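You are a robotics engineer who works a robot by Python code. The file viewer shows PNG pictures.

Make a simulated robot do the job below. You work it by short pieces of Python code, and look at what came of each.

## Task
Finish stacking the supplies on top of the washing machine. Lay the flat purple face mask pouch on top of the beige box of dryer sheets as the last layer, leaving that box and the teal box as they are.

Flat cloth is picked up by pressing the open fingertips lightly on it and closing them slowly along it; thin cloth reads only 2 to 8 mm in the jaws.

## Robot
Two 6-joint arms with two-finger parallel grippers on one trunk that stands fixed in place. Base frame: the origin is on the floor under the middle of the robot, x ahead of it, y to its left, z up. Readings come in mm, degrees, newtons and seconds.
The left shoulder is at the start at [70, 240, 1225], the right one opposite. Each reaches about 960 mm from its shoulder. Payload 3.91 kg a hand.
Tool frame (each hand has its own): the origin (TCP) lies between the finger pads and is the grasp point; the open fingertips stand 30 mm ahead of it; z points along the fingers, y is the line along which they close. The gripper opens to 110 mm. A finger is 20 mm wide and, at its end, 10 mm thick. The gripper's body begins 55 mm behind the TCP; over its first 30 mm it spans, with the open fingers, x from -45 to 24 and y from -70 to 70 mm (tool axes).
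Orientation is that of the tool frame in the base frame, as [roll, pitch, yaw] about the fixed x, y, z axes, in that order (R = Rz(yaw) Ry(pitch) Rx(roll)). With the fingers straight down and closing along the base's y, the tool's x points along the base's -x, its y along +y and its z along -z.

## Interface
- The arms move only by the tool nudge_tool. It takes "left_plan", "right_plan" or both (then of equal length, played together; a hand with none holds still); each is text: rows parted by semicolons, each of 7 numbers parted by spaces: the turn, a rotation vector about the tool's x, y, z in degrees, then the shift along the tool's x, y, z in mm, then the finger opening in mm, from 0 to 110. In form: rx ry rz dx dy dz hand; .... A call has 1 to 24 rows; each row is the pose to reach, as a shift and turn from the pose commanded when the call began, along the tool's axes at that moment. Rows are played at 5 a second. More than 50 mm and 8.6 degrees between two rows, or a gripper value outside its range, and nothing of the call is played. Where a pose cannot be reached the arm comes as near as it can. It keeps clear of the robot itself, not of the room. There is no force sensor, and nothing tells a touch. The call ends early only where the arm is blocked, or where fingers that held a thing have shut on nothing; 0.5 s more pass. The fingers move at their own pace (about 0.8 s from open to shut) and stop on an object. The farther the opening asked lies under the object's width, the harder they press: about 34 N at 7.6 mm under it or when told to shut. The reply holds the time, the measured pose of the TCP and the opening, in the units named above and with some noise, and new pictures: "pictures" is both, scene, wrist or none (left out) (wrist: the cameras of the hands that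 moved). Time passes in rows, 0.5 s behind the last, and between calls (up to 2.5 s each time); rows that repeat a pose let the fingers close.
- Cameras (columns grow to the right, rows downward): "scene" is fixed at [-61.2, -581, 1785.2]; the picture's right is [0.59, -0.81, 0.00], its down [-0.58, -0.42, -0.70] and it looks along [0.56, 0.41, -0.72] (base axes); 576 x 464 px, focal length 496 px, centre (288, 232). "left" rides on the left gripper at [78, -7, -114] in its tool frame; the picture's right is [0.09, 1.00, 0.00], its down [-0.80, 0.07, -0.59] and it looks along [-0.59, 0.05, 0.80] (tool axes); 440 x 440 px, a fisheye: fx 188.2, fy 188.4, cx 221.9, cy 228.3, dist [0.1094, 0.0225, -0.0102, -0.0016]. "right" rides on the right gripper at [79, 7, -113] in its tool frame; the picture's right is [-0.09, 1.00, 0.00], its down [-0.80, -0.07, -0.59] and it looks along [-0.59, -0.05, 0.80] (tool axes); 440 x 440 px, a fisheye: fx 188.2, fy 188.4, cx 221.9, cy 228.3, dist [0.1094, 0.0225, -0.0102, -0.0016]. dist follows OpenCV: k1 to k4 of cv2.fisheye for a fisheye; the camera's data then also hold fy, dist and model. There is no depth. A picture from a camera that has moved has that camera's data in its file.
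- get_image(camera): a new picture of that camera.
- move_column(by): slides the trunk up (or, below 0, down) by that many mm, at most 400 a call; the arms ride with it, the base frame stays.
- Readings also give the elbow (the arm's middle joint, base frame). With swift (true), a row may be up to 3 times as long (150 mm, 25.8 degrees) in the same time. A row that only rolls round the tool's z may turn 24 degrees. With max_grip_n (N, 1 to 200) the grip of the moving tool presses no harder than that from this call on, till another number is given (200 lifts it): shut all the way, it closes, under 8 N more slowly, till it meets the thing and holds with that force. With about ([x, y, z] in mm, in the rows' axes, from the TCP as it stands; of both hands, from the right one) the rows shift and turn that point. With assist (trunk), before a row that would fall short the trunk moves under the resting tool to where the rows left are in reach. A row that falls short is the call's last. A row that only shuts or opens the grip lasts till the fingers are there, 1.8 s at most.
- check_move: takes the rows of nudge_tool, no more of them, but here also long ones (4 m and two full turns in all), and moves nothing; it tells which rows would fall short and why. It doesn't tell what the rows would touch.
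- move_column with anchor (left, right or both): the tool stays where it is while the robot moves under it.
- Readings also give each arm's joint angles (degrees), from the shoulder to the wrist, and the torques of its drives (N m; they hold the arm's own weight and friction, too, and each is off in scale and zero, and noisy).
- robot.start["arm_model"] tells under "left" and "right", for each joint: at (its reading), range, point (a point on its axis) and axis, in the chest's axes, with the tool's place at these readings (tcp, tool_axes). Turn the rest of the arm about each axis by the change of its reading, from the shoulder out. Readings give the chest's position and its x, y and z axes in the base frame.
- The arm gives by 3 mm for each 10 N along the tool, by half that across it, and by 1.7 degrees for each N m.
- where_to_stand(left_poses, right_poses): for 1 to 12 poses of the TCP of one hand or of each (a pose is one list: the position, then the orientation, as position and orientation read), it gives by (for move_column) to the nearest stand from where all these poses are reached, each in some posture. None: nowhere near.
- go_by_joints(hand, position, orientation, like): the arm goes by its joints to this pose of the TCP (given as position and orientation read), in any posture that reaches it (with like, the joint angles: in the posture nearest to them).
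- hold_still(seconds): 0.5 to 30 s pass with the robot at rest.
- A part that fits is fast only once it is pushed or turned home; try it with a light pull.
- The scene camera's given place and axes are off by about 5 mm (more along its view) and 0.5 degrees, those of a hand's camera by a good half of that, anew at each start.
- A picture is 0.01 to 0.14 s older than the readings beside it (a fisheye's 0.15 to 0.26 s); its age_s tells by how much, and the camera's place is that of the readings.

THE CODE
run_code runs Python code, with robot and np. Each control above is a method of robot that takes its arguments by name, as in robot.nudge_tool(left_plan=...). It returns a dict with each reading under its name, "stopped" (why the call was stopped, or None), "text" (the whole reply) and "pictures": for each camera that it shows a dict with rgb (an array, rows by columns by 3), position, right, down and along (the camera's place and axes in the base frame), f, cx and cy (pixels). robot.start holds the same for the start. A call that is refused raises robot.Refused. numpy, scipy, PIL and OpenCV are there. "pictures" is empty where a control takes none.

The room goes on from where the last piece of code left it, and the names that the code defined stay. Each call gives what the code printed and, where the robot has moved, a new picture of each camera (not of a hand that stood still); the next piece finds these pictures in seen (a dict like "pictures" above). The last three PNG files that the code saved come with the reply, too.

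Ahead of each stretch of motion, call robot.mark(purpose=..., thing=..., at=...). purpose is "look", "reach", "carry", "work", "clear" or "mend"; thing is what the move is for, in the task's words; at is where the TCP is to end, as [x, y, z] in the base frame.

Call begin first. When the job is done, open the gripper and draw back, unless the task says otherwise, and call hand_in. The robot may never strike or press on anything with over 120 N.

Request:
begin()

```text
The code runs in /workdir/runs/start0.
time: 0.0
left_position: [341.3, 338.8, 1115.1]
left_orientation: [180.0, 0.1, 180.0]
left_grip_width: 110.0
left_joint angles: [-5.1, 136.4, 0.0, 140.9, -60.7, 52.0, -137.2]
left_joint torques: [7.42, 11.79, 0.29, -3.06, 0.08, 0.08, 0.06]
left_elbow: [116.9, 524.5, 1517.2]
right_position: [298.8, -403.1, 1202.0]
right_orientation: [180.0, 0.0, -179.9]
right_grip_width: 109.9
right_joint angles: [36.4, 90.0, 0.0, 136.7, -61.9, 114.1, -127.3]
right_joint torques: [3.58, 9.69, -0.2, -4.59, -0.01, 0.0, -0.12]
right_elbow: [86.0, -648.3, 1237.8]
trunk travel left (down, up): [-720.0, 220.0]
chest position: [0.7, -0.7, 1226.2]
chest axes: [[1.0, 0.0002, -0.001], [-0.0002, 1.0, 0.0004], [0.001, -0.0004, 1.0]]
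at 0 s; pictures: scene, right, left
```

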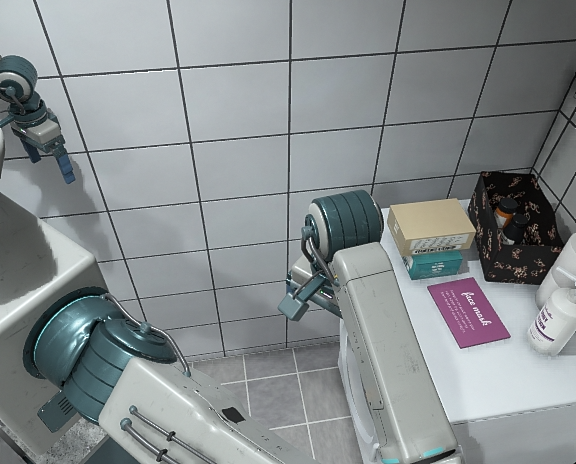

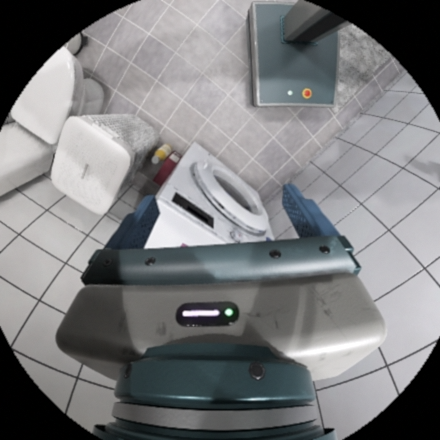

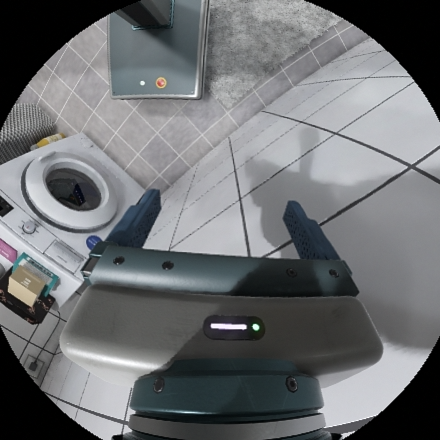

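```python
from PIL import Image
import cv2, json
s=robot.start
print(s.keys())
for k,p in s['pictures'].items():
    print(k,{a:b for a,b in p.items() if a!='rgb'})
print(json.dumps(s['arm_model'],default=str))
im=s['pictures']['scene']['rgb']
Image.fromarray(im).crop((360,160,576,440)).resize((216*5,280*5),Image.BICUBIC).save('a.png')
Image.fromarray(s['pictures']['left']['rgb']).crop((0,200,120,350)).resize((120*8,150*8),Image.BICUBIC).save('b.png')
Image.fromarray(s['pictures']['right']['rgb']).resize((1100,1100),Image.BICUBIC).save('c.png')
```

```text
dict_keys(['stopped', 'text', 'time', 'left_position', 'left_orientation', 'left_grip_width', 'left_joint angles', 'left_joint torques', 'left_elbow', 'right_position', 'right_orientation', 'right_grip_width', 'right_joint angles', 'right_joint torques', 'right_elbow', 'trunk travel left (down, up)', 'chest position', 'chest axes', 'pictures', 'arm_model'])
scene {'position': array([ -61.2, -581. , 1785.2]), 'right': array([ 0.5899, -0.8075,  0.    ]), 'down': array([-0.5794, -0.4233, -0.6965]), 'along': array([ 0.5624,  0.4109, -0.7175]), 'f': 496.0, 'cx': 288.0, 'cy': 232.0, 'age_s': 0.108}
right {'position': array([ 219.2, -394.3, 1314.3]), 'right': array([ 8.90e-02,  9.96e-01, -3.00e-04]), 'down': array([ 0.8011, -0.0714,  0.5943]), 'along': array([ 0.5919, -0.053 , -0.8042]), 'f': 188.2, 'cx': 221.9, 'cy': 228.3, 'fy': 188.4, 'dist': array([ 0.1094,  0.0225, -0.0102, -0.0016]), 'model': 'fisheye', 'age_s': 0.177}
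left {'position': array([ 264. ,  331.1, 1230.7]), 'right': array([-0.087 ,  0.9962, -0.0012]), 'down': array([0.801 , 0.0706, 0.5944]), 'along': array([ 0.5923,  0.0508, -0.8041]), 'f': 188.2, 'cx': 221.9, 'cy': 228.3, 'fy': 188.4, 'dist': array([ 0.1094,  0.0225, -0.0102, -0.0016]), 'model': 'fisheye', 'age_s': 0.174}
{"left": {"at": [-5.1, 136.37, 0.0, 140.88, -60.7, 52.01, -137.22], "range": [[-66.0, 170.0], [-23.0, 147.0], [0.0, 0.0], [2.0, 144.0], [-164.0, 164.0], [-115.0, 115.0], [-172.0, 172.0]], "point": [[68.8, 166.3, -0.8], [68.8, 240.5, -0.8], [76.6, 325.5, 87.8], [114.8, 523.6, 292.9], [197.8, 470.6, 229.8], [339.6, 339.5, 79.3], [339.6, 339.4, 24.3]], "axis": [[0.0, -1.0, 0.0004], [0.9961, 0.0, -0.088], [0.0, 0.0, 0.0], [-0.0607, 0.7235, -0.6877], [-0.579, 0.5357, 0.6147], [0.6793, 0.7339, 0.0003], [-0.0011, 0.0005, 1.0]], "slides": [false, false, false, false, false, false, false], "tcp": [339.8, 339.4, -110.7], "tool_axes": [[-1.0, 0.0001, -0.0011], [0.0001, 1.0, -0.0005], [0.0011, -0.0005, -1.0]]}, "right": {"at": [36.42, 89.97, 0.0, 136.67, -61.86, 114.08, -127.26], "range": [[-66.0, 170.0], [-23.0, 147.0], [0.0, 0.0], [2.0, 144.0], [-164.0, 164.0], [-115.0, 115.0], [-172.0, 172.0]], "point": [[68.8, -165.3, -0.7], [68.8, -239.5, -0.6], [68.8, -362.5, -0.6], [85.0, -649.5, 11.3], [160.3, -579.4, 66.9], [295.3, -401.3, 166.8], [295.4, -401.3, 111.8]], "axis": [[0.0, -1.0, 0.0004], [-0.8041, -0.0003, -0.5945], [0.0, 0.0, 0.0], [-0.5945, -0.0002, 0.8041], [0.5515, 0.7276, 0.408], [-0.7963, 0.6049, -0.0021], [0.0017, -0.0013, -1.0]], "slides": [false, false, false, false, false, false, false], "tcp": [295.6, -401.5, -23.2], "tool_axes": [[-1.0, -0.0007, -0.0017], [-0.0007, 1.0, -0.0013], [0.0017, -0.0013, -1.0]]}}
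at 0 s; pictures: a.png, b.png, c.png
```

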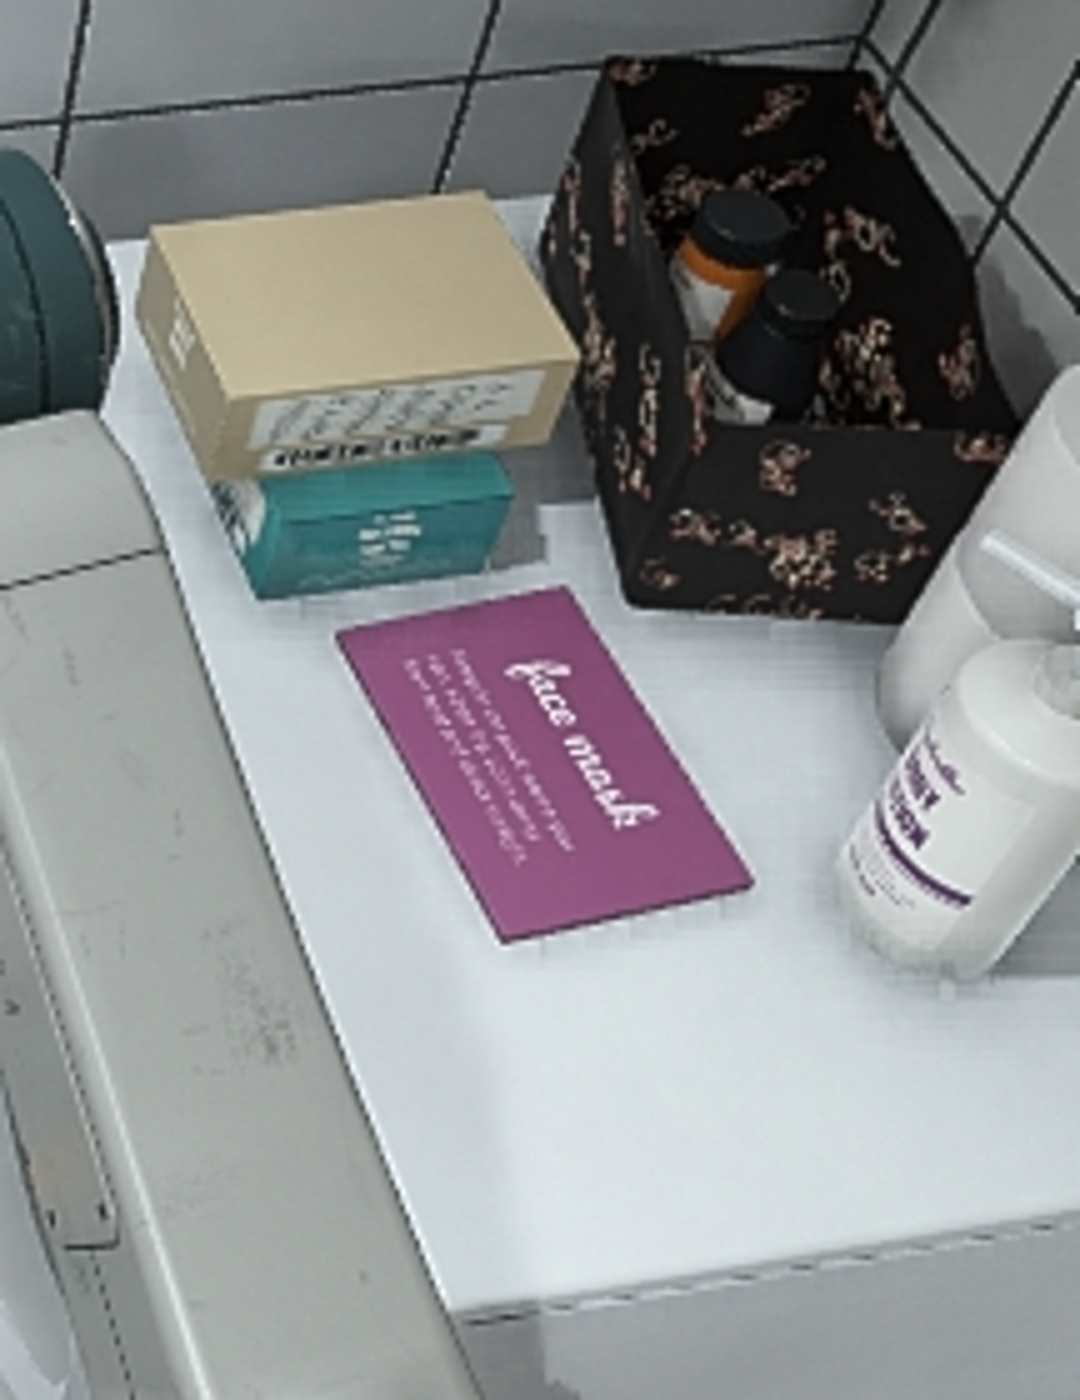

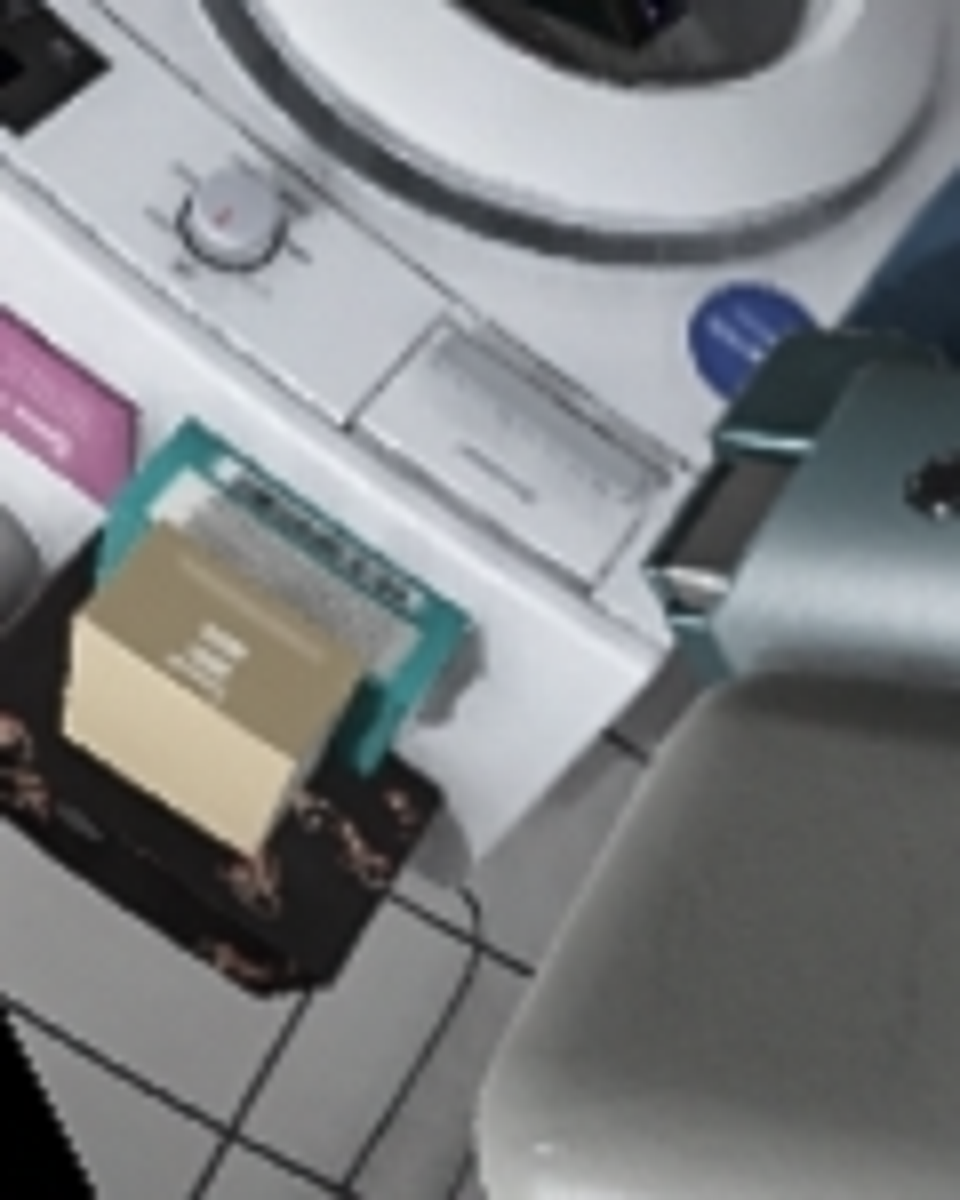

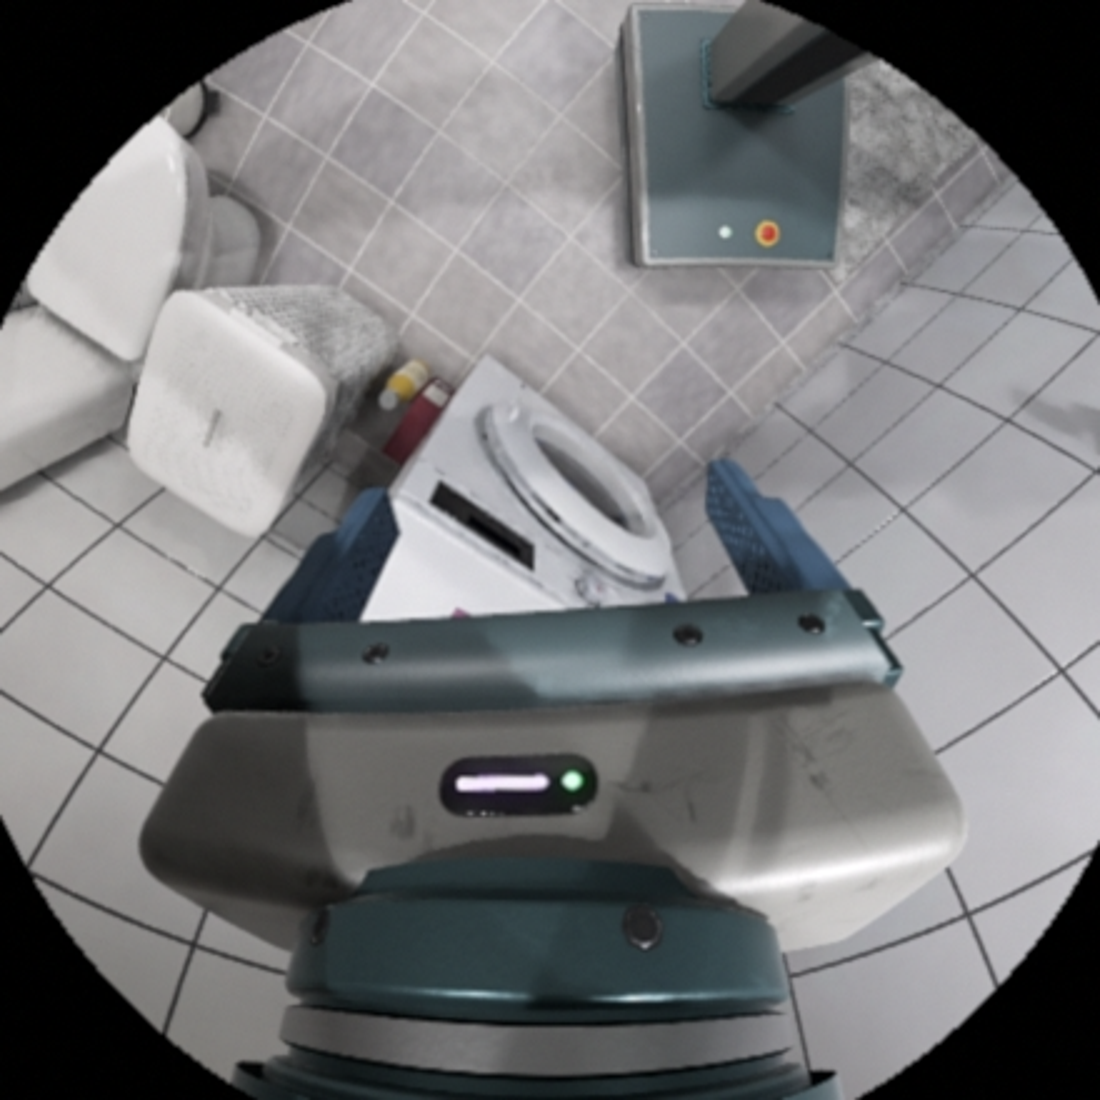

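```python
def ray(p,uv):
    u,v=uv
    if p.get('model')=='fisheye':
        K=np.array([[p['f'],0,p['cx']],[0,p['fy'],p['cy']],[0,0,1]])
        xd=(u-p['cx'])/p['f']; yd=(v-p['cy'])/p['fy']
        td=np.hypot(xd,yd); k=p['dist']; t=td
        for _ in range(30):
            g=t*(1+k[0]*t**2+k[1]*t**4+k[2]*t**6+k[3]*t**8)-td
            t-=g/(1+3*k[0]*t**2+5*k[1]*t**4+7*k[2]*t**6+9*k[3]*t**8)
        c=np.array([np.sin(t)*xd/td,np.sin(t)*yd/td,np.cos(t)])
    else:
        c=np.array([(u-p['cx'])/p['f'],(v-p['cy'])/p['f'],1])
    d=c[0]*np.array(p['right'])+c[1]*np.array(p['down'])+c[2]*np.array(p['along'])
    return np.array(p['position'],float),d/np.linalg.norm(d)
def proj(p,X):
    d=np.array(X,float)-p['position']
    c=np.array([d@p['right'],d@p['down'],d@p['along']])
    if p.get('model')=='fisheye':
        r=np.hypot(c[0],c[1]); t=np.arctan2(r,c[2]); k=p['dist']
        td=t*(1+k[0]*t**2+k[1]*t**4+k[2]*t**6+k[3]*t**8)
        return np.array([p['cx']+p['f']*td*c[0]/r,p['cy']+p['fy']*td*c[1]/r])
    return np.array([p['cx']+p['f']*c[0]/c[2],p['cy']+p['f']*c[1]/c[2]])
def tri(rs):
    A=np.zeros((3,3));b=np.zeros(3)
    for o,d in rs:
        M=np.eye(3)-np.outer(d,d);A+=M;b+=M@o
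    X=np.linalg.solve(A,b)
    return X,[np.linalg.norm(np.cross(X-o,d)) for o,d in rs]
def onz(p,uv,z):
    o,d=ray(p,uv);return o+d*(z-o[2])/d[2]
np.set_printoptions(precision=1,suppress=True)
S=s['pictures']['scene'];L=s['pictures']['left'];Rr=s['pictures']['right']
sc=lambda x,y:(360+x/5-.5,160+y/5-.5)
lc=lambda x,y:(x/8-.5,200+y/8-.5)
for n,a,b in [('pA',(335,634),(138,408)),('b1',(230,398),(82,615)),('b2',(150,227),(295,762)),('b3',(483,192),(255,858)),('b4',(580,355),(62,730)),('tealbot',(257,600),(192,418)),('beigebot',(207,482),(165,522))]:
    print(n,*tri([ray(S,sc(*a)),ray(L,lc(*b))]))
print('D',tri([ray(S,sc(503,943)),ray(Rr,(457/2.5-.5,608/2.5-.5))]))
for z in (840,850,860,870):
    P=np.array([onz(S,sc(*a),z) for a in [(335,634),(566,587),(754,883),(503,943)]])
    print(z,P,np.linalg.norm(P-np.roll(P,-1,0),axis=1))
```

```text
pA [ 713.  -418.7  858.5] [np.float64(0.48798011253399975), np.float64(0.4879801125338918)]
b1 [ 715.  -342.1  972.3] [np.float64(0.5996672593737151), np.float64(0.5996672593738457)]
b2 [ 790.2 -260.8  975.2] [np.float64(0.506921472951854), np.float64(0.506921472951367)]
b3 [ 909.8 -379.7  974.2] [np.float64(0.3394232924302065), np.float64(0.33942329243037817)]
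b4 [ 829.2 -460.2  974.5] [np.float64(1.1525739103083668), np.float64(1.1525739103085797)]
tealbot [ 712.8 -379.2  857.1] [np.float64(0.8757233330498285), np.float64(0.8757233330498773)]
beigebot [ 714.7 -341.3  916. ] [np.float64(1.465066865669405), np.float64(1.4650668656692336)]
D (array([ 585.2, -549. ,  880.3]), [np.float64(2.0842496086974758), np.float64(2.084249608697506)])
840 [[ 729.1 -415.4  840. ]
 [ 822.3 -494.   840. ]
 [ 710.5 -624.6  840. ]
 [ 616.6 -547.   840. ]] [121.9 172.  121.8 173.2]
850 [[ 720.8 -417.1  850. ]
 [ 813.  -494.9  850. ]
 [ 702.4 -624.2  850. ]
 [ 609.5 -547.4  850. ]] [120.6 170.1 120.5 171.3]
860 [[ 712.4 -418.9  860. ]
 [ 803.6 -495.8  860. ]
 [ 694.2 -623.7  860. ]
 [ 602.3 -547.8  860. ]] [119.3 168.3 119.2 169.5]
870 [[ 704.  -420.6  870. ]
 [ 794.3 -496.7  870. ]
 [ 686.  -623.2  870. ]
 [ 595.1 -548.1  870. ]] [118.  166.5 117.9 167.7]
at 0 s; pictures: none, as the robot has not moved
```

```python
def avg(cam,n=8):
    ps=[robot.get_image(camera=cam)['pictures'][cam] for _ in range(n)]
    p=dict(ps[-1]);p['rgb']=np.mean([q['rgb'].astype(float) for q in ps],0).round().astype(np.uint8)
    for k in ('position','right','down','along'): p[k]=np.mean([q[k] for q in ps],0)
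    return p
def crop(p,box,k,name,gain=None):
    a=p['rgb']
    if gain: a=np.clip((a.astype(float)-gain[0])*255/(gain[1]-gain[0]),0,255).astype(np.uint8)
    Image.fromarray(a).crop(box).resize(((box[2]-box[0])*k,(box[3]-box[1])*k),Image.BICUBIC).save(name)
S0=avg('scene',4);L0=avg('left',4);R0=avg('right',4)
crop(S0,(0,0,576,464),2,'a.png')
crop(L0,(0,120,140,340),6,'b.png',(100,255))
crop(R0,(130,130,290,260),7,'c.png',(100,255))
print('wall base',onz(S,(200,357),0),onz(S,(335,342),0))
print('sink',onz(S,(95,255),850),onz(S,(0,190),850),onz(S,(0,335),850))
print('side edge',onz(S,sc(445,1313),855),onz(S,sc(1080,1205),855))
print('left edge',onz(S,sc(110,240),855),onz(S,sc(550,197),855))
print('front',onz(L,lc(0,200),855),onz(L,lc(640,680),855), onz(Rr,(392/2.5,500/2.5),855),onz(Rr,(555/2.5,608/2.5),855))
```

```text
wall base [561.9 313.5   0. ] [941.6 -88.6   0. ]
sink [320.5 298.9 850. ] [320.7 719.3 850. ] [ 46.8 278.  850. ]
side edge [ 440.7 -592.9  855. ] [ 628.6 -776.9  855. ]
left edge [ 895.  -200.3  855. ] [1071.3 -381.8  855. ]
front [ 593.5 -433.8  855. ] [ 862.9 -178.2  855. ] [ 442.5 -598.1  855. ] [ 616.8 -429.6  855. ]
at 0 s; pictures: a.png, b.png, c.png
```

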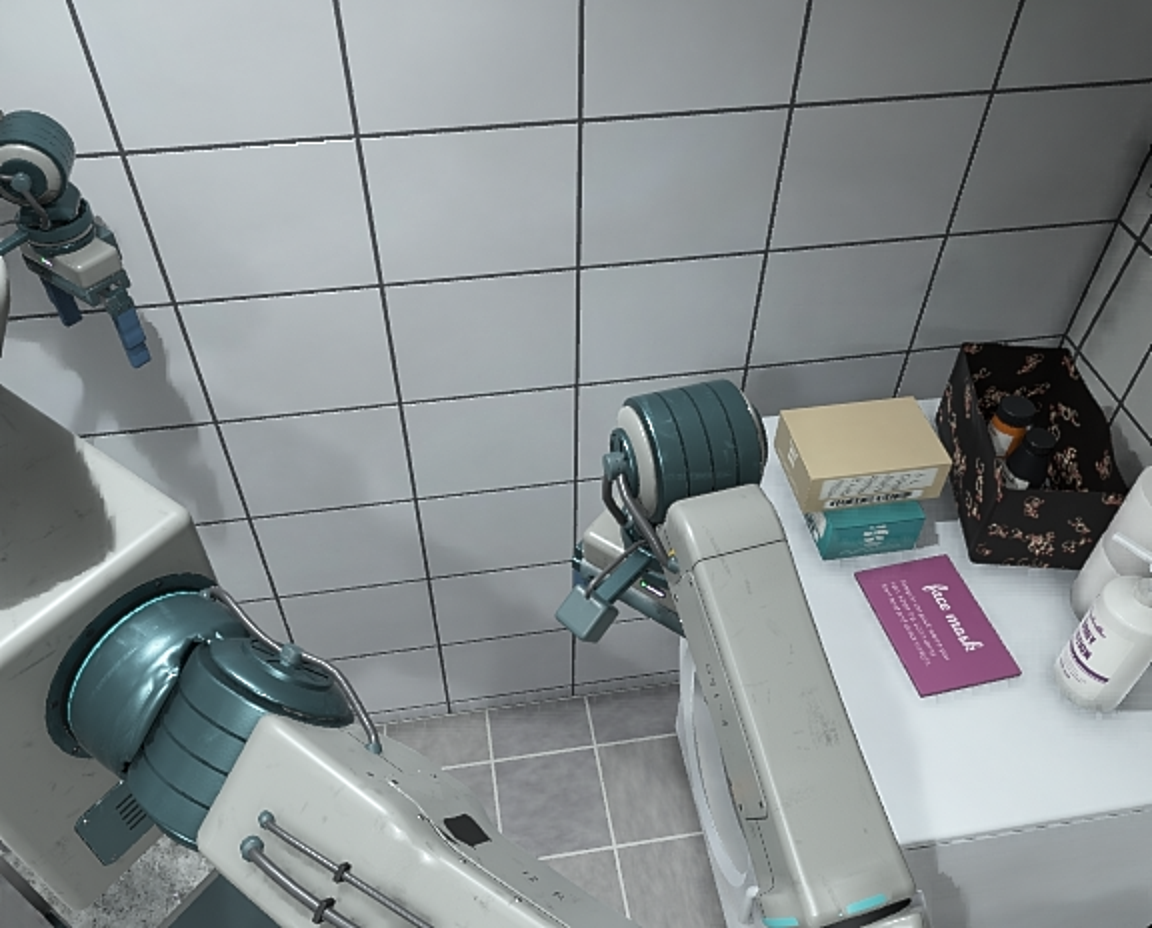

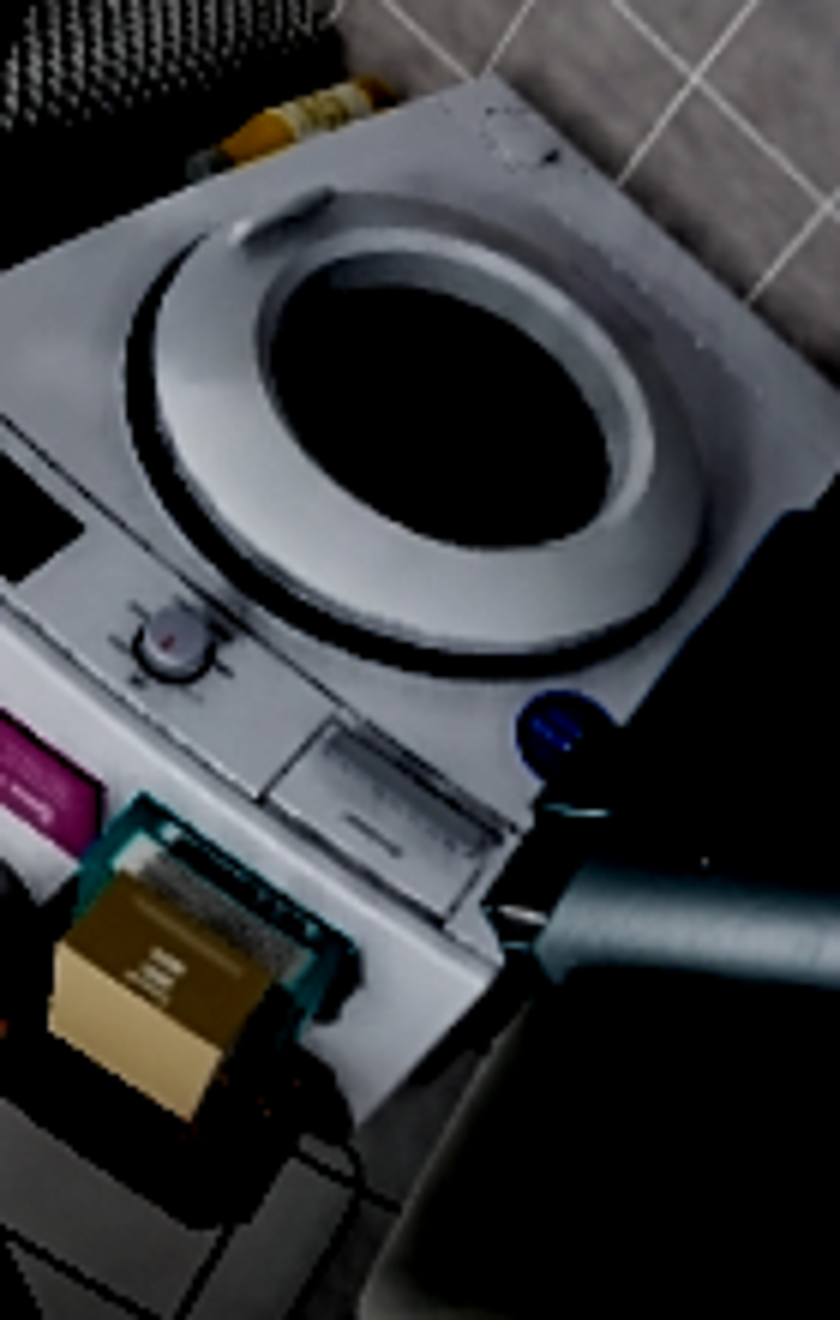

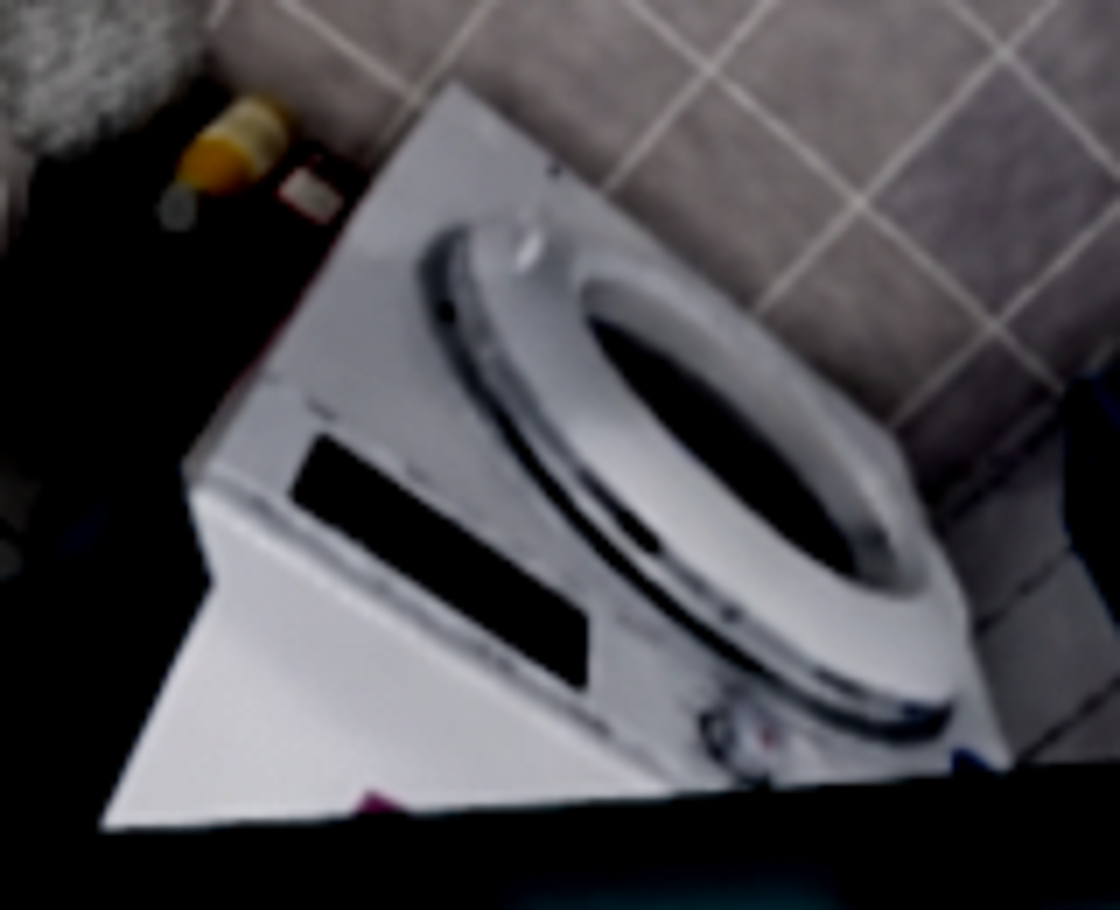

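```python
from scipy.spatial.transform import Rotation as Ro, Slerp
from scipy.optimize import least_squares
am=s['arm_model']['right']; CH=np.array(s['chest position']); CA=np.array(s['chest axes']).T
def fk(q,full=False):
    R=np.eye(3);t=np.zeros(3);pts=[];axs=[]
    for i in range(7):
        a=np.array(am['axis'][i]);p=np.array(am['point'][i])
        pts.append(CH+CA@(R@p+t));axs.append(CA@R@a)
        if np.linalg.norm(a)<.5: continue
        Ri=Ro.from_rotvec(a/np.linalg.norm(a)*np.radians(q[i]-am['at'][i])).as_matrix()
        t=R@(p-Ri@p)+t;R=R@Ri
    P=CH+CA@(R@np.array(am['tcp'])+t);M=CA@R@np.array(am['tool_axes']).T
    return (P,M,pts,axs) if full else (P,M)
idx=[0,1,3,4,5,6]
def ik(P,M,q0):
    def f(x):
        q=np.zeros(7);q[idx]=x;p,m=fk(q)
        return np.r_[p-P,300*Ro.from_matrix(m@M.T).as_rotvec()]
    r=least_squares(f,np.array(q0)[idx]);q=np.zeros(7);q[idx]=r.x
    return q,np.linalg.norm(r.fun)
th=np.radians(44);U=np.array([np.cos(th),np.sin(th),0]);V=np.array([np.sin(th),-np.cos(th),0]);Z=np.array([0,0,1.]);O=np.array([437,-590,0.])
W=lambda u,v,z:O+u*U+v*V+z*Z
w=lambda X:np.array([(X-O)@U,(X-O)@V,X[2]])
def frame(x,z): 
    z=z/np.linalg.norm(z);x=x-z*(x@z);x/=np.linalg.norm(x);return np.array([x,np.cross(z,x),z]).T
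def pose(r): return np.array(r['right_position']),Ro.from_euler('xyz',r['right_orientation'],degrees=True).as_matrix()
def sim(seq,q,n=6):
    for (P0,M0),(P1,M1) in zip(seq[:-1],seq[1:]):
        sl=Slerp([0,1],Ro.from_matrix([M0,M1]))
        for t in np.linspace(0,1,n*3+1)[1:]:
            q,e=ik(P0+(P1-P0)*t,sl(t).as_matrix(),q)
            if abs(t*3-round(t*3))<1e-6: print('  ',q,round(e,1),'elbow',w(fk(q,1)[2][3]),'wrist',w(fk(q,1)[2][5]))
        print('->',w(P1))
    return q
q0=s['right_joint angles'];P0,M0=pose(s);print(fk(q0)[0],P0,w(P0))
Mp=frame(U,V);Mpl=frame(-V,U)
for name,Md in [('A',frame(-V,-Z)),('B',frame(U,-Z+0.4*V))]:
    print(name)
    sim([(P0,M0),(W(240,137,890),Md),(W(240,25,890),Md),(W(240,-100,900),Mp),(W(240,-45,856),Mp),(W(240,-45,1000),Mp),(W(340,95,976),Mpl)],q0)
print('C')
Mp2=frame(-U,V);Mpl2=frame(V,U);Md=frame(-V,-Z)
sim([(P0,M0),(W(240,137,890),Md),(W(240,25,890),Md),(W(240,-100,900),Mp2),(W(240,-45,856),Mp2),(W(240,-45,1000),Mp2),(W(340,95,976),Mpl2)],q0)
for n,a in [('basket bl',(628,605)),('basket br',(900,622)),('basket fl',(542,260)),('lotion base',(920,930)),('bottle2 base',(950,720))]: print(n,w(onz(S,sc(*a),855)))
```

```text
[ 296.3 -402.3 1202.5] [ 298.8 -403.1 1202. ] [  30.4 -230.4 1202. ]
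A
   [ -12.8  124.9    0.   120.   -65.    61.9 -137. ] 0.0 elbow [-203.4 -215.5 1450. ] wrist [ 100.2 -107.9 1288. ]
   [ -45.4  143.4    0.    93.7  -39.    41.7 -146. ] 0.0 elbow [ -12.1 -158.6 1442.5] wrist [ 170.1   14.5 1184. ]
   [ -76.3  154.2    0.    52.    -7.7   50.6 -154.3] 0.0 elbow [ 116.2 -126.1 1293.3] wrist [ 240.  137. 1080.]
-> [240. 137. 890.]
   [ -71.3  154.3    0.    63.6  -11.6   44.  -150.1] 0.0 elbow [ 111.7 -131.5 1325.2] wrist [ 240.    99.7 1080. ]
   [ -67.3  154.7    0.    73.2  -15.3   38.5 -145.5] 0.0 elbow [ 108.7 -137.8 1349.6] wrist [ 240.    62.3 1080. ]
   [ -64.2  155.4    0.    81.6  -19.1   33.6 -140.3] 0.0 elbow [ 107.8 -144.7 1369.3] wrist [ 240.   25. 1080.]
-> [240.  25. 890.]
   [ -59.   152.     0.   108.2 -165.1   22.8   25.9] 0.0 elbow [  75.7 -145.7 1394.8] wrist [ 184.3 -101.9 1053.8]
   [ -70.5  165.3    0.   118.6 -165.6   73.9   68.3] 0.0 elbow [ 180.5 -167.9 1339. ] wrist [ 184.3 -218.7  982.1]
   [ -83.2  184.9    0.   111.1 -128.3   98.6  101.6] 0.0 elbow [ 296.5 -248.6 1253.8] wrist [ 240.  -290.   900.1]
-> [ 240. -100.  900.]
   [ -85.   182.2    0.   107.5 -131.1   98.2   99.5] 0.0 elbow [ 284.5 -233.5 1241.2] wrist [ 240.  -271.7  885.4]
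   [ -86.8  179.8    0.   103.8 -133.6   97.4   97.6] 0.0 elbow [ 273.3 -221.  1228.3] wrist [ 240.  -253.3  870.7]
   [ -88.6  177.8    0.    99.8 -135.9   96.1   95.8] 0.0 elbow [ 262.8 -210.8 1215.1] wrist [ 240.  -235.   856.1]
-> [240. -45. 856.]
   [ -81.9  177.5    0.   106.3 -136.1   96.2   95.4] 0.0 elbow [ 260.3 -210.6 1263.2] wrist [ 240.  -235.   904.1]
   [ -75.   177.2    0.   112.  -136.4   95.6   94.3] 0.0 elbow [ 253.4 -214.3 1311.8] wrist [ 240.  -235.   952.1]
   [ -68.   176.9    0.   116.9 -136.7   94.3   92.5] 0.0 elbow [ 242.  -222.4 1360.4] wrist [ 240.  -235.  1000.1]
-> [ 240.  -45. 1000.]
   [ -68.   157.8    0.   112.8 -184.6   91.7   81.7] 0.0 elbow [ 130.1 -145.9 1349. ] wrist [ 178.3 -162.9  992.1]
   [ -69.3  146.1    0.    96.3 -227.3   74.2   90.3] 0.0 elbow [  54.2 -116.3 1326.8] wrist [142.1 -46.7 984.1]
   [ -80.4  147.5    0.    64.4 -261.1   78.2  122.2] 0.0 elbow [  73.2 -109.2 1263.2] wrist [150.   95.  976.1]
-> [340.  95. 976.]
B
   [  25.7   65.8    0.   124.6 -100.4  117.4  -99.7] 0.0 elbow [-215.6 -174.6 1082.7] wrist [  78.9 -128.8 1285.6]
   [  28.1   40.9    0.   104.8 -142.8  114.6  -83.3] 0.0 elbow [ -89.8 -200.2  961.3] wrist [ 148.7  -35.8 1176. ]
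   [  39.1   25.1    0.    71.3 -172.3   94.1  -55.4] 0.0 elbow [  37.5 -208.3  950. ] wrist [ 239.9   66.4 1066.4]
-> [240. 137. 890.]
   [  34.6   24.5    0.    79.8 -172.2   98.3  -52.8] 0.0 elbow [  25.1 -226.1  929.6] wrist [ 239.9   29.1 1066.4]
   [  30.6   23.5    0.    87.5 -172.6  102.   -50.6] 0.0 elbow [  15.6 -244.5  911.9] wrist [ 239.9   -8.2 1066.4]
   [  27.    22.     0.    94.5 -173.7  105.5  -48.7] 0.0 elbow [   9.2 -264.   895.9] wrist [ 239.9  -45.6 1066.4]
-> [240.  25. 890.]
   [  15.4   13.9    0.   108.5 -197.1   91.4  -49.3] 0.0 elbow [   0.5 -349.1  847.1] wrist [ 239.9 -149.9 1028.8]
   [   4.3    3.1    0.   113.8 -223.5   68.3  -45.6] 0.0 elbow [  -0.3 -455.8  818.7] wrist [ 239.9 -233.6  970.1]
   [  -4.5   -4.9    0.   111.1 -258.7   46.6  -23.1] 0.0 elbow [  -5.9 -540.2  816.6] wrist [ 239.9 -290.   900. ]
-> [ 240. -100.  900.]
   [  -3.1   -2.2    0.   107.5 -258.4   47.1  -19.9] 0.0 elbow [ -12.3 -519.6  815.2] wrist [ 239.9 -271.7  885.4]
   [  -1.7    0.2    0.   103.8 -258.4   47.3  -16.5] 0.0 elbow [ -16.6 -500.5  815. ] wrist [ 239.9 -253.3  870.7]
   [  -0.2    2.2    0.    99.8 -258.7   47.2  -13.2] 0.0 elbow [ -19.1 -482.6  815.7] wrist [ 239.9 -235.   856. ]
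-> [240. -45. 856.]
   [   1.     2.5    0.   106.3 -251.8   49.1  -23.1] 0.0 elbow [ -14.2 -475.2  816.2] wrist [ 239.9 -235.   904. ]
   [   3.1    2.8    0.   112.  -245.5   52.   -32.5] 0.0 elbow [  -4.8 -463.2  817.6] wrist [ 239.9 -235.   952. ]
   [   6.2    3.1    0.   116.9 -239.9   55.6  -41.3] 0.0 elbow [   9.5 -446.5  820.6] wrist [ 239.9 -235.  1000. ]
-> [ 240.  -45. 1000.]
   [   5.2   22.2    0.   112.8 -202.3   35.9  -49. ] 0.0 elbow [ -89.5 -357.6  849.2] wrist [ 178.2 -162.8  992. ]
   [  11.5   33.9    0.    96.3 -112.9   19.6 -120.8] 0.0 elbow [-117.  -281.5  896. ] wrist [142.1 -46.6 984. ]
   [  31.    32.5    0.    64.3  -67.6   58.  -169.8] 0.0 elbow [ -34.2 -212.8  939.3] wrist [150.  95. 976.]
-> [340.  95. 976.]
C
   [ -12.8  124.9    0.   120.   -65.    61.9 -137. ] 0.0 elbow [-203.4 -215.5 1450. ] wrist [ 100.2 -107.9 1288. ]
   [ -45.4  143.4    0.    93.7  -39.    41.7 -146. ] 0.0 elbow [ -12.1 -158.6 1442.5] wrist [ 170.1   14.5 1184. ]
   [ -76.3  154.2    0.    52.    -7.7   50.6 -154.3] 0.0 elbow [ 116.2 -126.1 1293.3] wrist [ 240.  137. 1080.]
-> [240. 137. 890.]
   [ -71.3  154.3    0.    63.6  -11.6   44.  -150.1] 0.0 elbow [ 111.7 -131.5 1325.2] wrist [ 240.    99.7 1080. ]
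   [ -67.3  154.7    0.    73.2  -15.3   38.5 -145.5] 0.0 elbow [ 108.7 -137.8 1349.6] wrist [ 240.    62.3 1080. ]
   [ -64.2  155.4    0.    81.6  -19.1   33.6 -140.3] 0.0 elbow [ 107.8 -144.7 1369.3] wrist [ 240.   25. 1080.]
-> [240.  25. 890.]
   [-63.7 169.4   0.   96.9 -81.5  35.2 -92.2] 0.0 elbow [ 192.5 -195.6 1386.3] wrist [ 295.7 -101.9 1053.7]
   [ -70.8  182.3    0.   106.8 -111.7   61.8  -73. ] 0.0 elbow [ 273.1 -245.2 1340.9] wrist [ 295.8 -218.7  982. ]
   [ -83.2  184.9    0.   111.1 -128.3   98.6  -78.4] 0.0 elbow [ 296.6 -248.6 1253.7] wrist [ 240.1 -290.   900. ]
-> [ 240. -100.  900.]
   [ -85.   182.2    0.   107.5 -131.1   98.2  -80.5] 0.0 elbow [ 284.6 -233.5 1241.1] wrist [ 240.1 -271.7  885.4]
   [ -86.8  179.9    0.   103.8 -133.6   97.3  -82.4] 0.0 elbow [ 273.3 -221.  1228.3] wrist [ 240.1 -253.3  870.7]
   [ -88.6  177.8    0.    99.8 -135.9   96.1  -84.2] 0.0 elbow [ 262.9 -210.8 1215.1] wrist [ 240.1 -235.   856. ]
-> [240. -45. 856.]
   [ -81.9  177.5    0.   106.3 -136.1   96.2  -84.6] 0.0 elbow [ 260.3 -210.6 1263.2] wrist [ 240.1 -235.   904. ]
   [ -75.   177.3    0.   112.  -136.4   95.6  -85.7] 0.0 elbow [ 253.5 -214.4 1311.8] wrist [ 240.1 -235.   952. ]
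   [ -68.   177.     0.   116.9 -136.7   94.3  -87.5] 0.0 elbow [ 242.1 -222.4 1360.4] wrist [ 240.1 -235.  1000. ]
-> [ 240.  -45. 1000.]
   [ -68.   157.9    0.   112.8 -184.6   91.7  -98.3] 0.0 elbow [ 130.2 -145.9 1349. ] wrist [ 178.4 -162.9  992. ]
   [ -69.3  146.1    0.    96.3 -227.3   74.2  -89.7] 0.0 elbow [  54.2 -116.3 1326.7] wrist [142.2 -46.7 984. ]
   [ -80.4  147.5    0.    64.4 -261.1   78.2  -57.8] 0.0 elbow [  73.2 -109.2 1263.2] wrist [150.   94.9 976. ]
-> [340.  95. 976.]
basket bl [318.3 214.8 855. ]
basket br [290.9 338.5 855. ]
basket fl [552.6 266.7 855. ]
lotion base [132.6 265.9 855. ]
bottle2 base [234.2 333.5 855. ]
at 0 s; pictures: none, as the robot has not moved
```

```python
def dragM(phi,al):
    h=np.cos(np.radians(phi))*U+np.sin(np.radians(phi))*V
    return frame(h,-Z*np.cos(np.radians(al))+h*np.sin(np.radians(al)))
for phi in (-20,0,20,40):
  for al in (15,20,25,30,35):
    M=dragM(phi,al);out=[]
    for v,z in ((150,960),(150,858),(35,858),(35,900)):
        q,e=ik(W(240,v,z)-30*M[:,2],M,[35,25,0,80,-160,95,-55]);out.append(q[4:])
    print(phi,al,*out)
for nm,(P,M,g) in dict(pre=(W(240,-90,856),Mp2,[0,0,0,105,-79,-47,-13]),pin=(W(240,-45,856),Mp2,[0,0,0,105,-79,-47,-13]),pl=(W(340,95,976),Mpl2,[31,32,0,64,-68,58,10])).items():
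    print(nm,ik(P,M,g))
crop(S0,(450,160,576,370),6,'a.png')
```

```text
-20 15 [-145.9  110.1  -78.7] [-146.    99.3  -82.3] [-136.4  107.8  -64.7] [-134.9  112.3  -62.5]
-20 20 [-139.7  108.6  -78.4] [-140.    98.   -83.1] [-129.8  104.4  -64.3] [-128.2  108.7  -61.7]
-20 25 [-133.7  106.9  -78.3] [-134.2   96.7  -84.2] [-123.4  100.9  -64.5] [-121.8  104.9  -61.5]
-20 30 [-127.7  105.2  -78.6] [-128.6   95.4  -85.8] [-117.3   97.5  -65.3] [-115.6  101.1  -61.9]
-20 35 [-122.   103.5  -79.2] [-123.1   94.3  -87.7] [-111.2   94.1  -66.6] [-109.6   97.4  -62.9]
0 15 [-145.1  107.7  -56.8] [-145.3   96.9  -59.9] [-138.1  104.4  -43.6] [-136.6  109.   -41.6]
0 20 [-138.6  104.8  -55.6] [-138.9   94.2  -59.8] [-132.1   99.4  -42.8] [-130.5  103.8  -40.3]
0 25 [-132.1  101.5  -54.9] [-132.6   91.2  -60.1] [-126.3   94.1  -42.5] [-124.6   98.2  -39.7]
0 30 [-125.8   97.9  -54.6] [-126.4   88.1  -60.8] [-120.6   88.5  -42.9] [-119.    92.3  -39.8]
0 35 [-119.6   94.   -54.7] [-120.2   84.8  -62.1] [-115.1   82.8  -44. ] [-113.5   86.2  -40.5]
20 15 [-147.3  105.9  -35.5] [-147.5   94.9  -38. ] [-142.6  102.6  -23. ] [-141.   107.4  -21.3]
20 20 [-141.6  101.9  -33.8] [-142.1   91.   -37.1] [-138.1   96.8  -21.6] [-136.4  101.5  -19.6]
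20 25 [-136.1   97.4  -32.4] [-136.8   86.7  -36.5] [-133.9   90.5  -20.6] [-132.1   95.   -18.3]
20 30 [-130.8   92.3  -31.4] [-131.6   81.8  -36.4] [-130.    83.8  -20. ] [-128.2   88.   -17.4]
20 35 [-125.7   86.7  -30.9] [-126.5   76.6  -36.8] [-126.4   76.6  -19.9] [-124.6   80.6  -17. ]
40 15 [-152.   105.2  -15.1] [-152.3   94.   -16.6] [-149.   102.7   -3.4] [-147.5  107.7   -2.1]
40 20 [-148.1  101.   -13.1] [-148.7   89.7  -15.1] [-146.8   97.2   -1.7] [-145.1  102.2   -0.2]
40 25 [-144.4   96.2  -11.2] [-145.5   84.9  -13.8] [-145.    91.2   -0.1] [-143.1   96.1    1.6]
40 30 [-141.2   90.8   -9.5] [-142.6   79.5  -12.7] [-143.6   84.8    1.4] [-141.6   89.6    3.2]
40 35 [-138.3   84.8   -8. ] [-139.9   73.6  -11.8] [-142.7   78.     2.7] [-140.7   82.7    4.8]
pre (array([ -4.6,  -3.1,   0. , 104.2, -83.7, -46. , -13.4]), np.float64(3.334033233142899e-13))
pin (array([ -0.2,   2.2,   0. ,  99.8, -78.8, -47.1, -13.1]), np.float64(4.928175074186803e-13))
pl (array([ 31. ,  32.5,   0. ,  64.3, -67.6,  58. ,  10.2]), np.float64(4.2101145780617485e-13))
at 0 s; pictures: a.png
```

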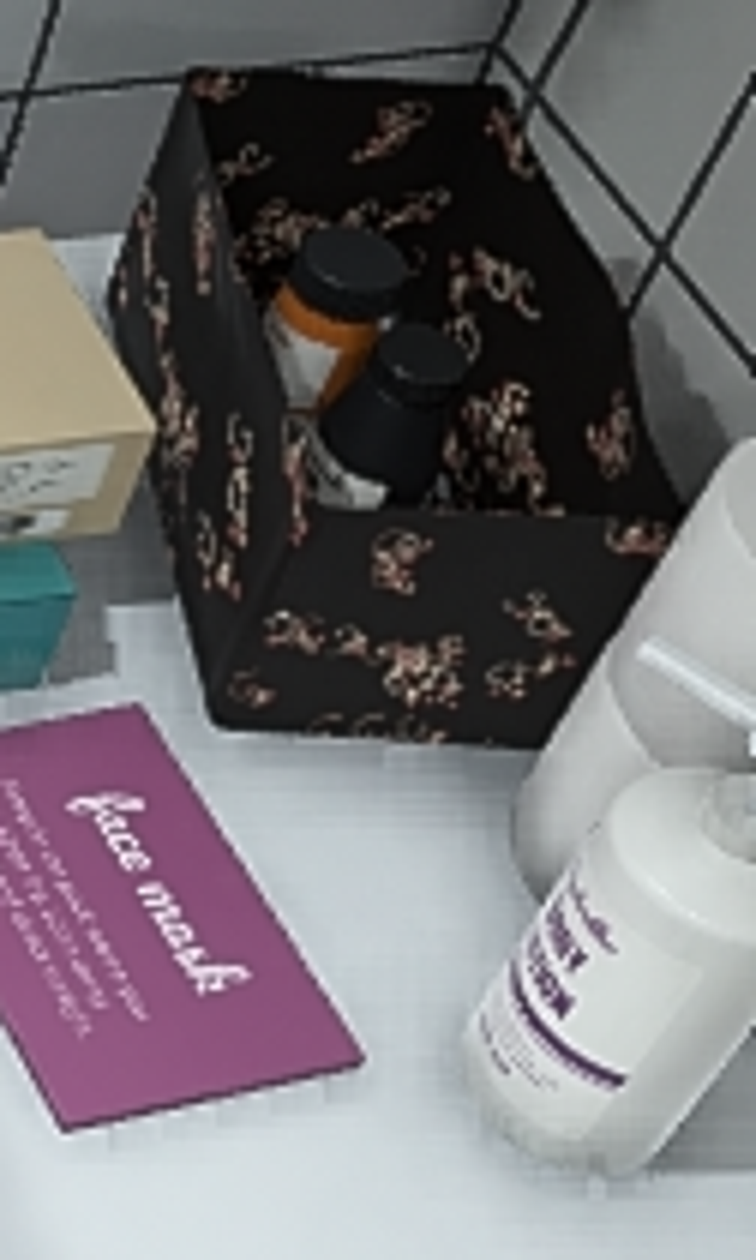

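```python
eul=lambda M:Ro.from_matrix(M).as_euler('xyz',degrees=True).tolist()
Md=dragM(45,20)
Ph=W(215,100,975)-30*Md[:,2]
qh,e=ik(Ph,Md,[35,25,0,80,-150,100,-10]);print(qh,e)
for t in np.linspace(0,1,9):
    q=np.array(q0)*(1-t)+qh*t;P,M,pts,_=fk(q,1);print(round(t,2),w(P),M[:,2]*100,'el',w(pts[3]))
for z in (1020,1050): print('nozzle',w(onz(S,(557,268),z)))
for z in (960,990): print('basket top',w(onz(S,(450+295/6,160+510/6),z)),w(onz(S,(450+188/6,160+70/6),z)))
def rows(cur,poses):
    Pc,Mc=cur;out=[]
    for P,M,g in poses:
        rv=Ro.from_matrix(Mc.T@M).as_rotvec(degrees=True);d=Mc.T@(P-Pc)
        out.append(' '.join('%.2f'%x for x in [*rv,*d,g]))
    return '; '.join(out)
ease=lambda t:t*t*(3-2*t)
ps=[]
for t in np.linspace(0,1,25)[1:]:
    P,M=fk(np.array(q0)*(1-t)+qh*t);ps.append((P,M,110-70*t))
print(robot.check_move(right_plan=rows((P0,M0),ps))['text'])
```

```text
[  38.2   37.5    0.    87.5 -143.3  106.2   -0.7] 2.736855747349815e-13
0.0 [  29.2 -232.8 1202.5] [   0.1   -0.2 -100. ] el [-294.5 -200.7 1237.3]
0.12 [  59.5 -180.9 1202.8] [ 13.4   6.  -98.9] el [-272.6 -183.3 1199.8]
0.25 [  85.7 -128.5 1198.6] [ 24.6  10.2 -96.4] el [-247.  -169.7 1163. ]
0.38 [ 108.4  -77.  1187.4] [ 33.2  12.  -93.6] el [-218.1 -160.3 1127.3]
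0.5 [ 128.5  -28.5 1167.6] [ 39.1  11.9 -91.3] el [-186.3 -155.  1093.3]
0.62 [ 147.3   15.  1138.5] [ 42.1  10.  -90.2] el [-152.  -154.  1061.4]
0.75 [ 166.1   51.  1100.4] [ 42.2   7.1 -90.4] el [-115.6 -157.3 1032. ]
0.88 [ 186.    77.4 1054.5] [ 39.5   3.4 -91.8] el [ -77.7 -164.9 1005.5]
1.0 [ 207.7   92.7 1003.2] [ 34.2  -0.6 -94. ] el [ -38.8 -176.8  982.1]
nozzle [ 210.1  270.4 1020. ]
nozzle [ 188.1  246.  1050. ]
basket top [335.6 224.3 960. ] [591.  290.6 960. ]
basket top [310.6 203.3 990. ] [556.7 267.2 990. ]
right hand would fall short: row 24 (row 24: joint 2, 6 at its end (1 is at the shoulder); short by 12.0 mm and 201.0 degrees; another posture of the arm reaches the last pose; with assist the robot looks for a place from which the rows are in reach)
at 0 s; pictures: scene
```

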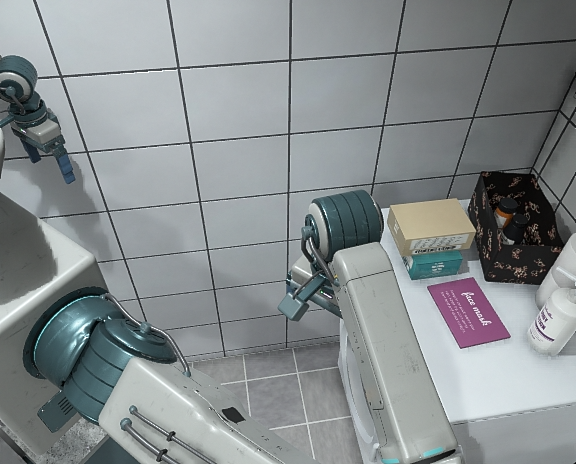

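```python
robot.mark(purpose='reach',thing='purple face mask pouch',at=(W(240,150,858)-30*Md[:,2]).tolist())
r=robot.go_by_joints(hand='right',position=Ph.tolist(),orientation=eul(Md),like=qh.tolist())
print(r['text'])
cur=(Ph,Md)
R1=avg('right',4);r1=robot.get_image(camera='right')
crop(R1,(0,0,440,300),3,'a.png')
```

```text
time: 3.8
left_position: [341.5, 338.7, 1114.9]
left_orientation: [180.0, 0.0, 180.0]
left_grip_width: 110.0
left_joint angles: [-5.1, 136.4, 0.0, 140.9, -60.6, 52.0, -137.2]
left_joint torques: [7.59, 11.74, 0.11, -2.86, 0.12, -0.04, -0.02]
left_elbow: [115.5, 523.0, 1519.1]
right_position: [650.9, -511.8, 1003.7]
right_orientation: [-179.9, -19.8, -1.0]
right_grip_width: 109.9
right_joint angles: [38.1, 37.6, 0.0, 87.9, -143.2, 106.5, -0.5]
right_joint torques: [16.04, 8.16, -0.36, 7.0, 0.08, -0.29, -0.06]
right_elbow: [287.6, -491.6, 980.4]
trunk travel left (down, up): [-720.0, 220.0]
chest position: [1.2, -0.6, 1226.2]
chest axes: [[1.0, 0.0, -0.0014], [0.0, 1.0, 0.0003], [0.0014, -0.0003, 1.0]]
at 4 s; pictures: scene, right, a.png
```

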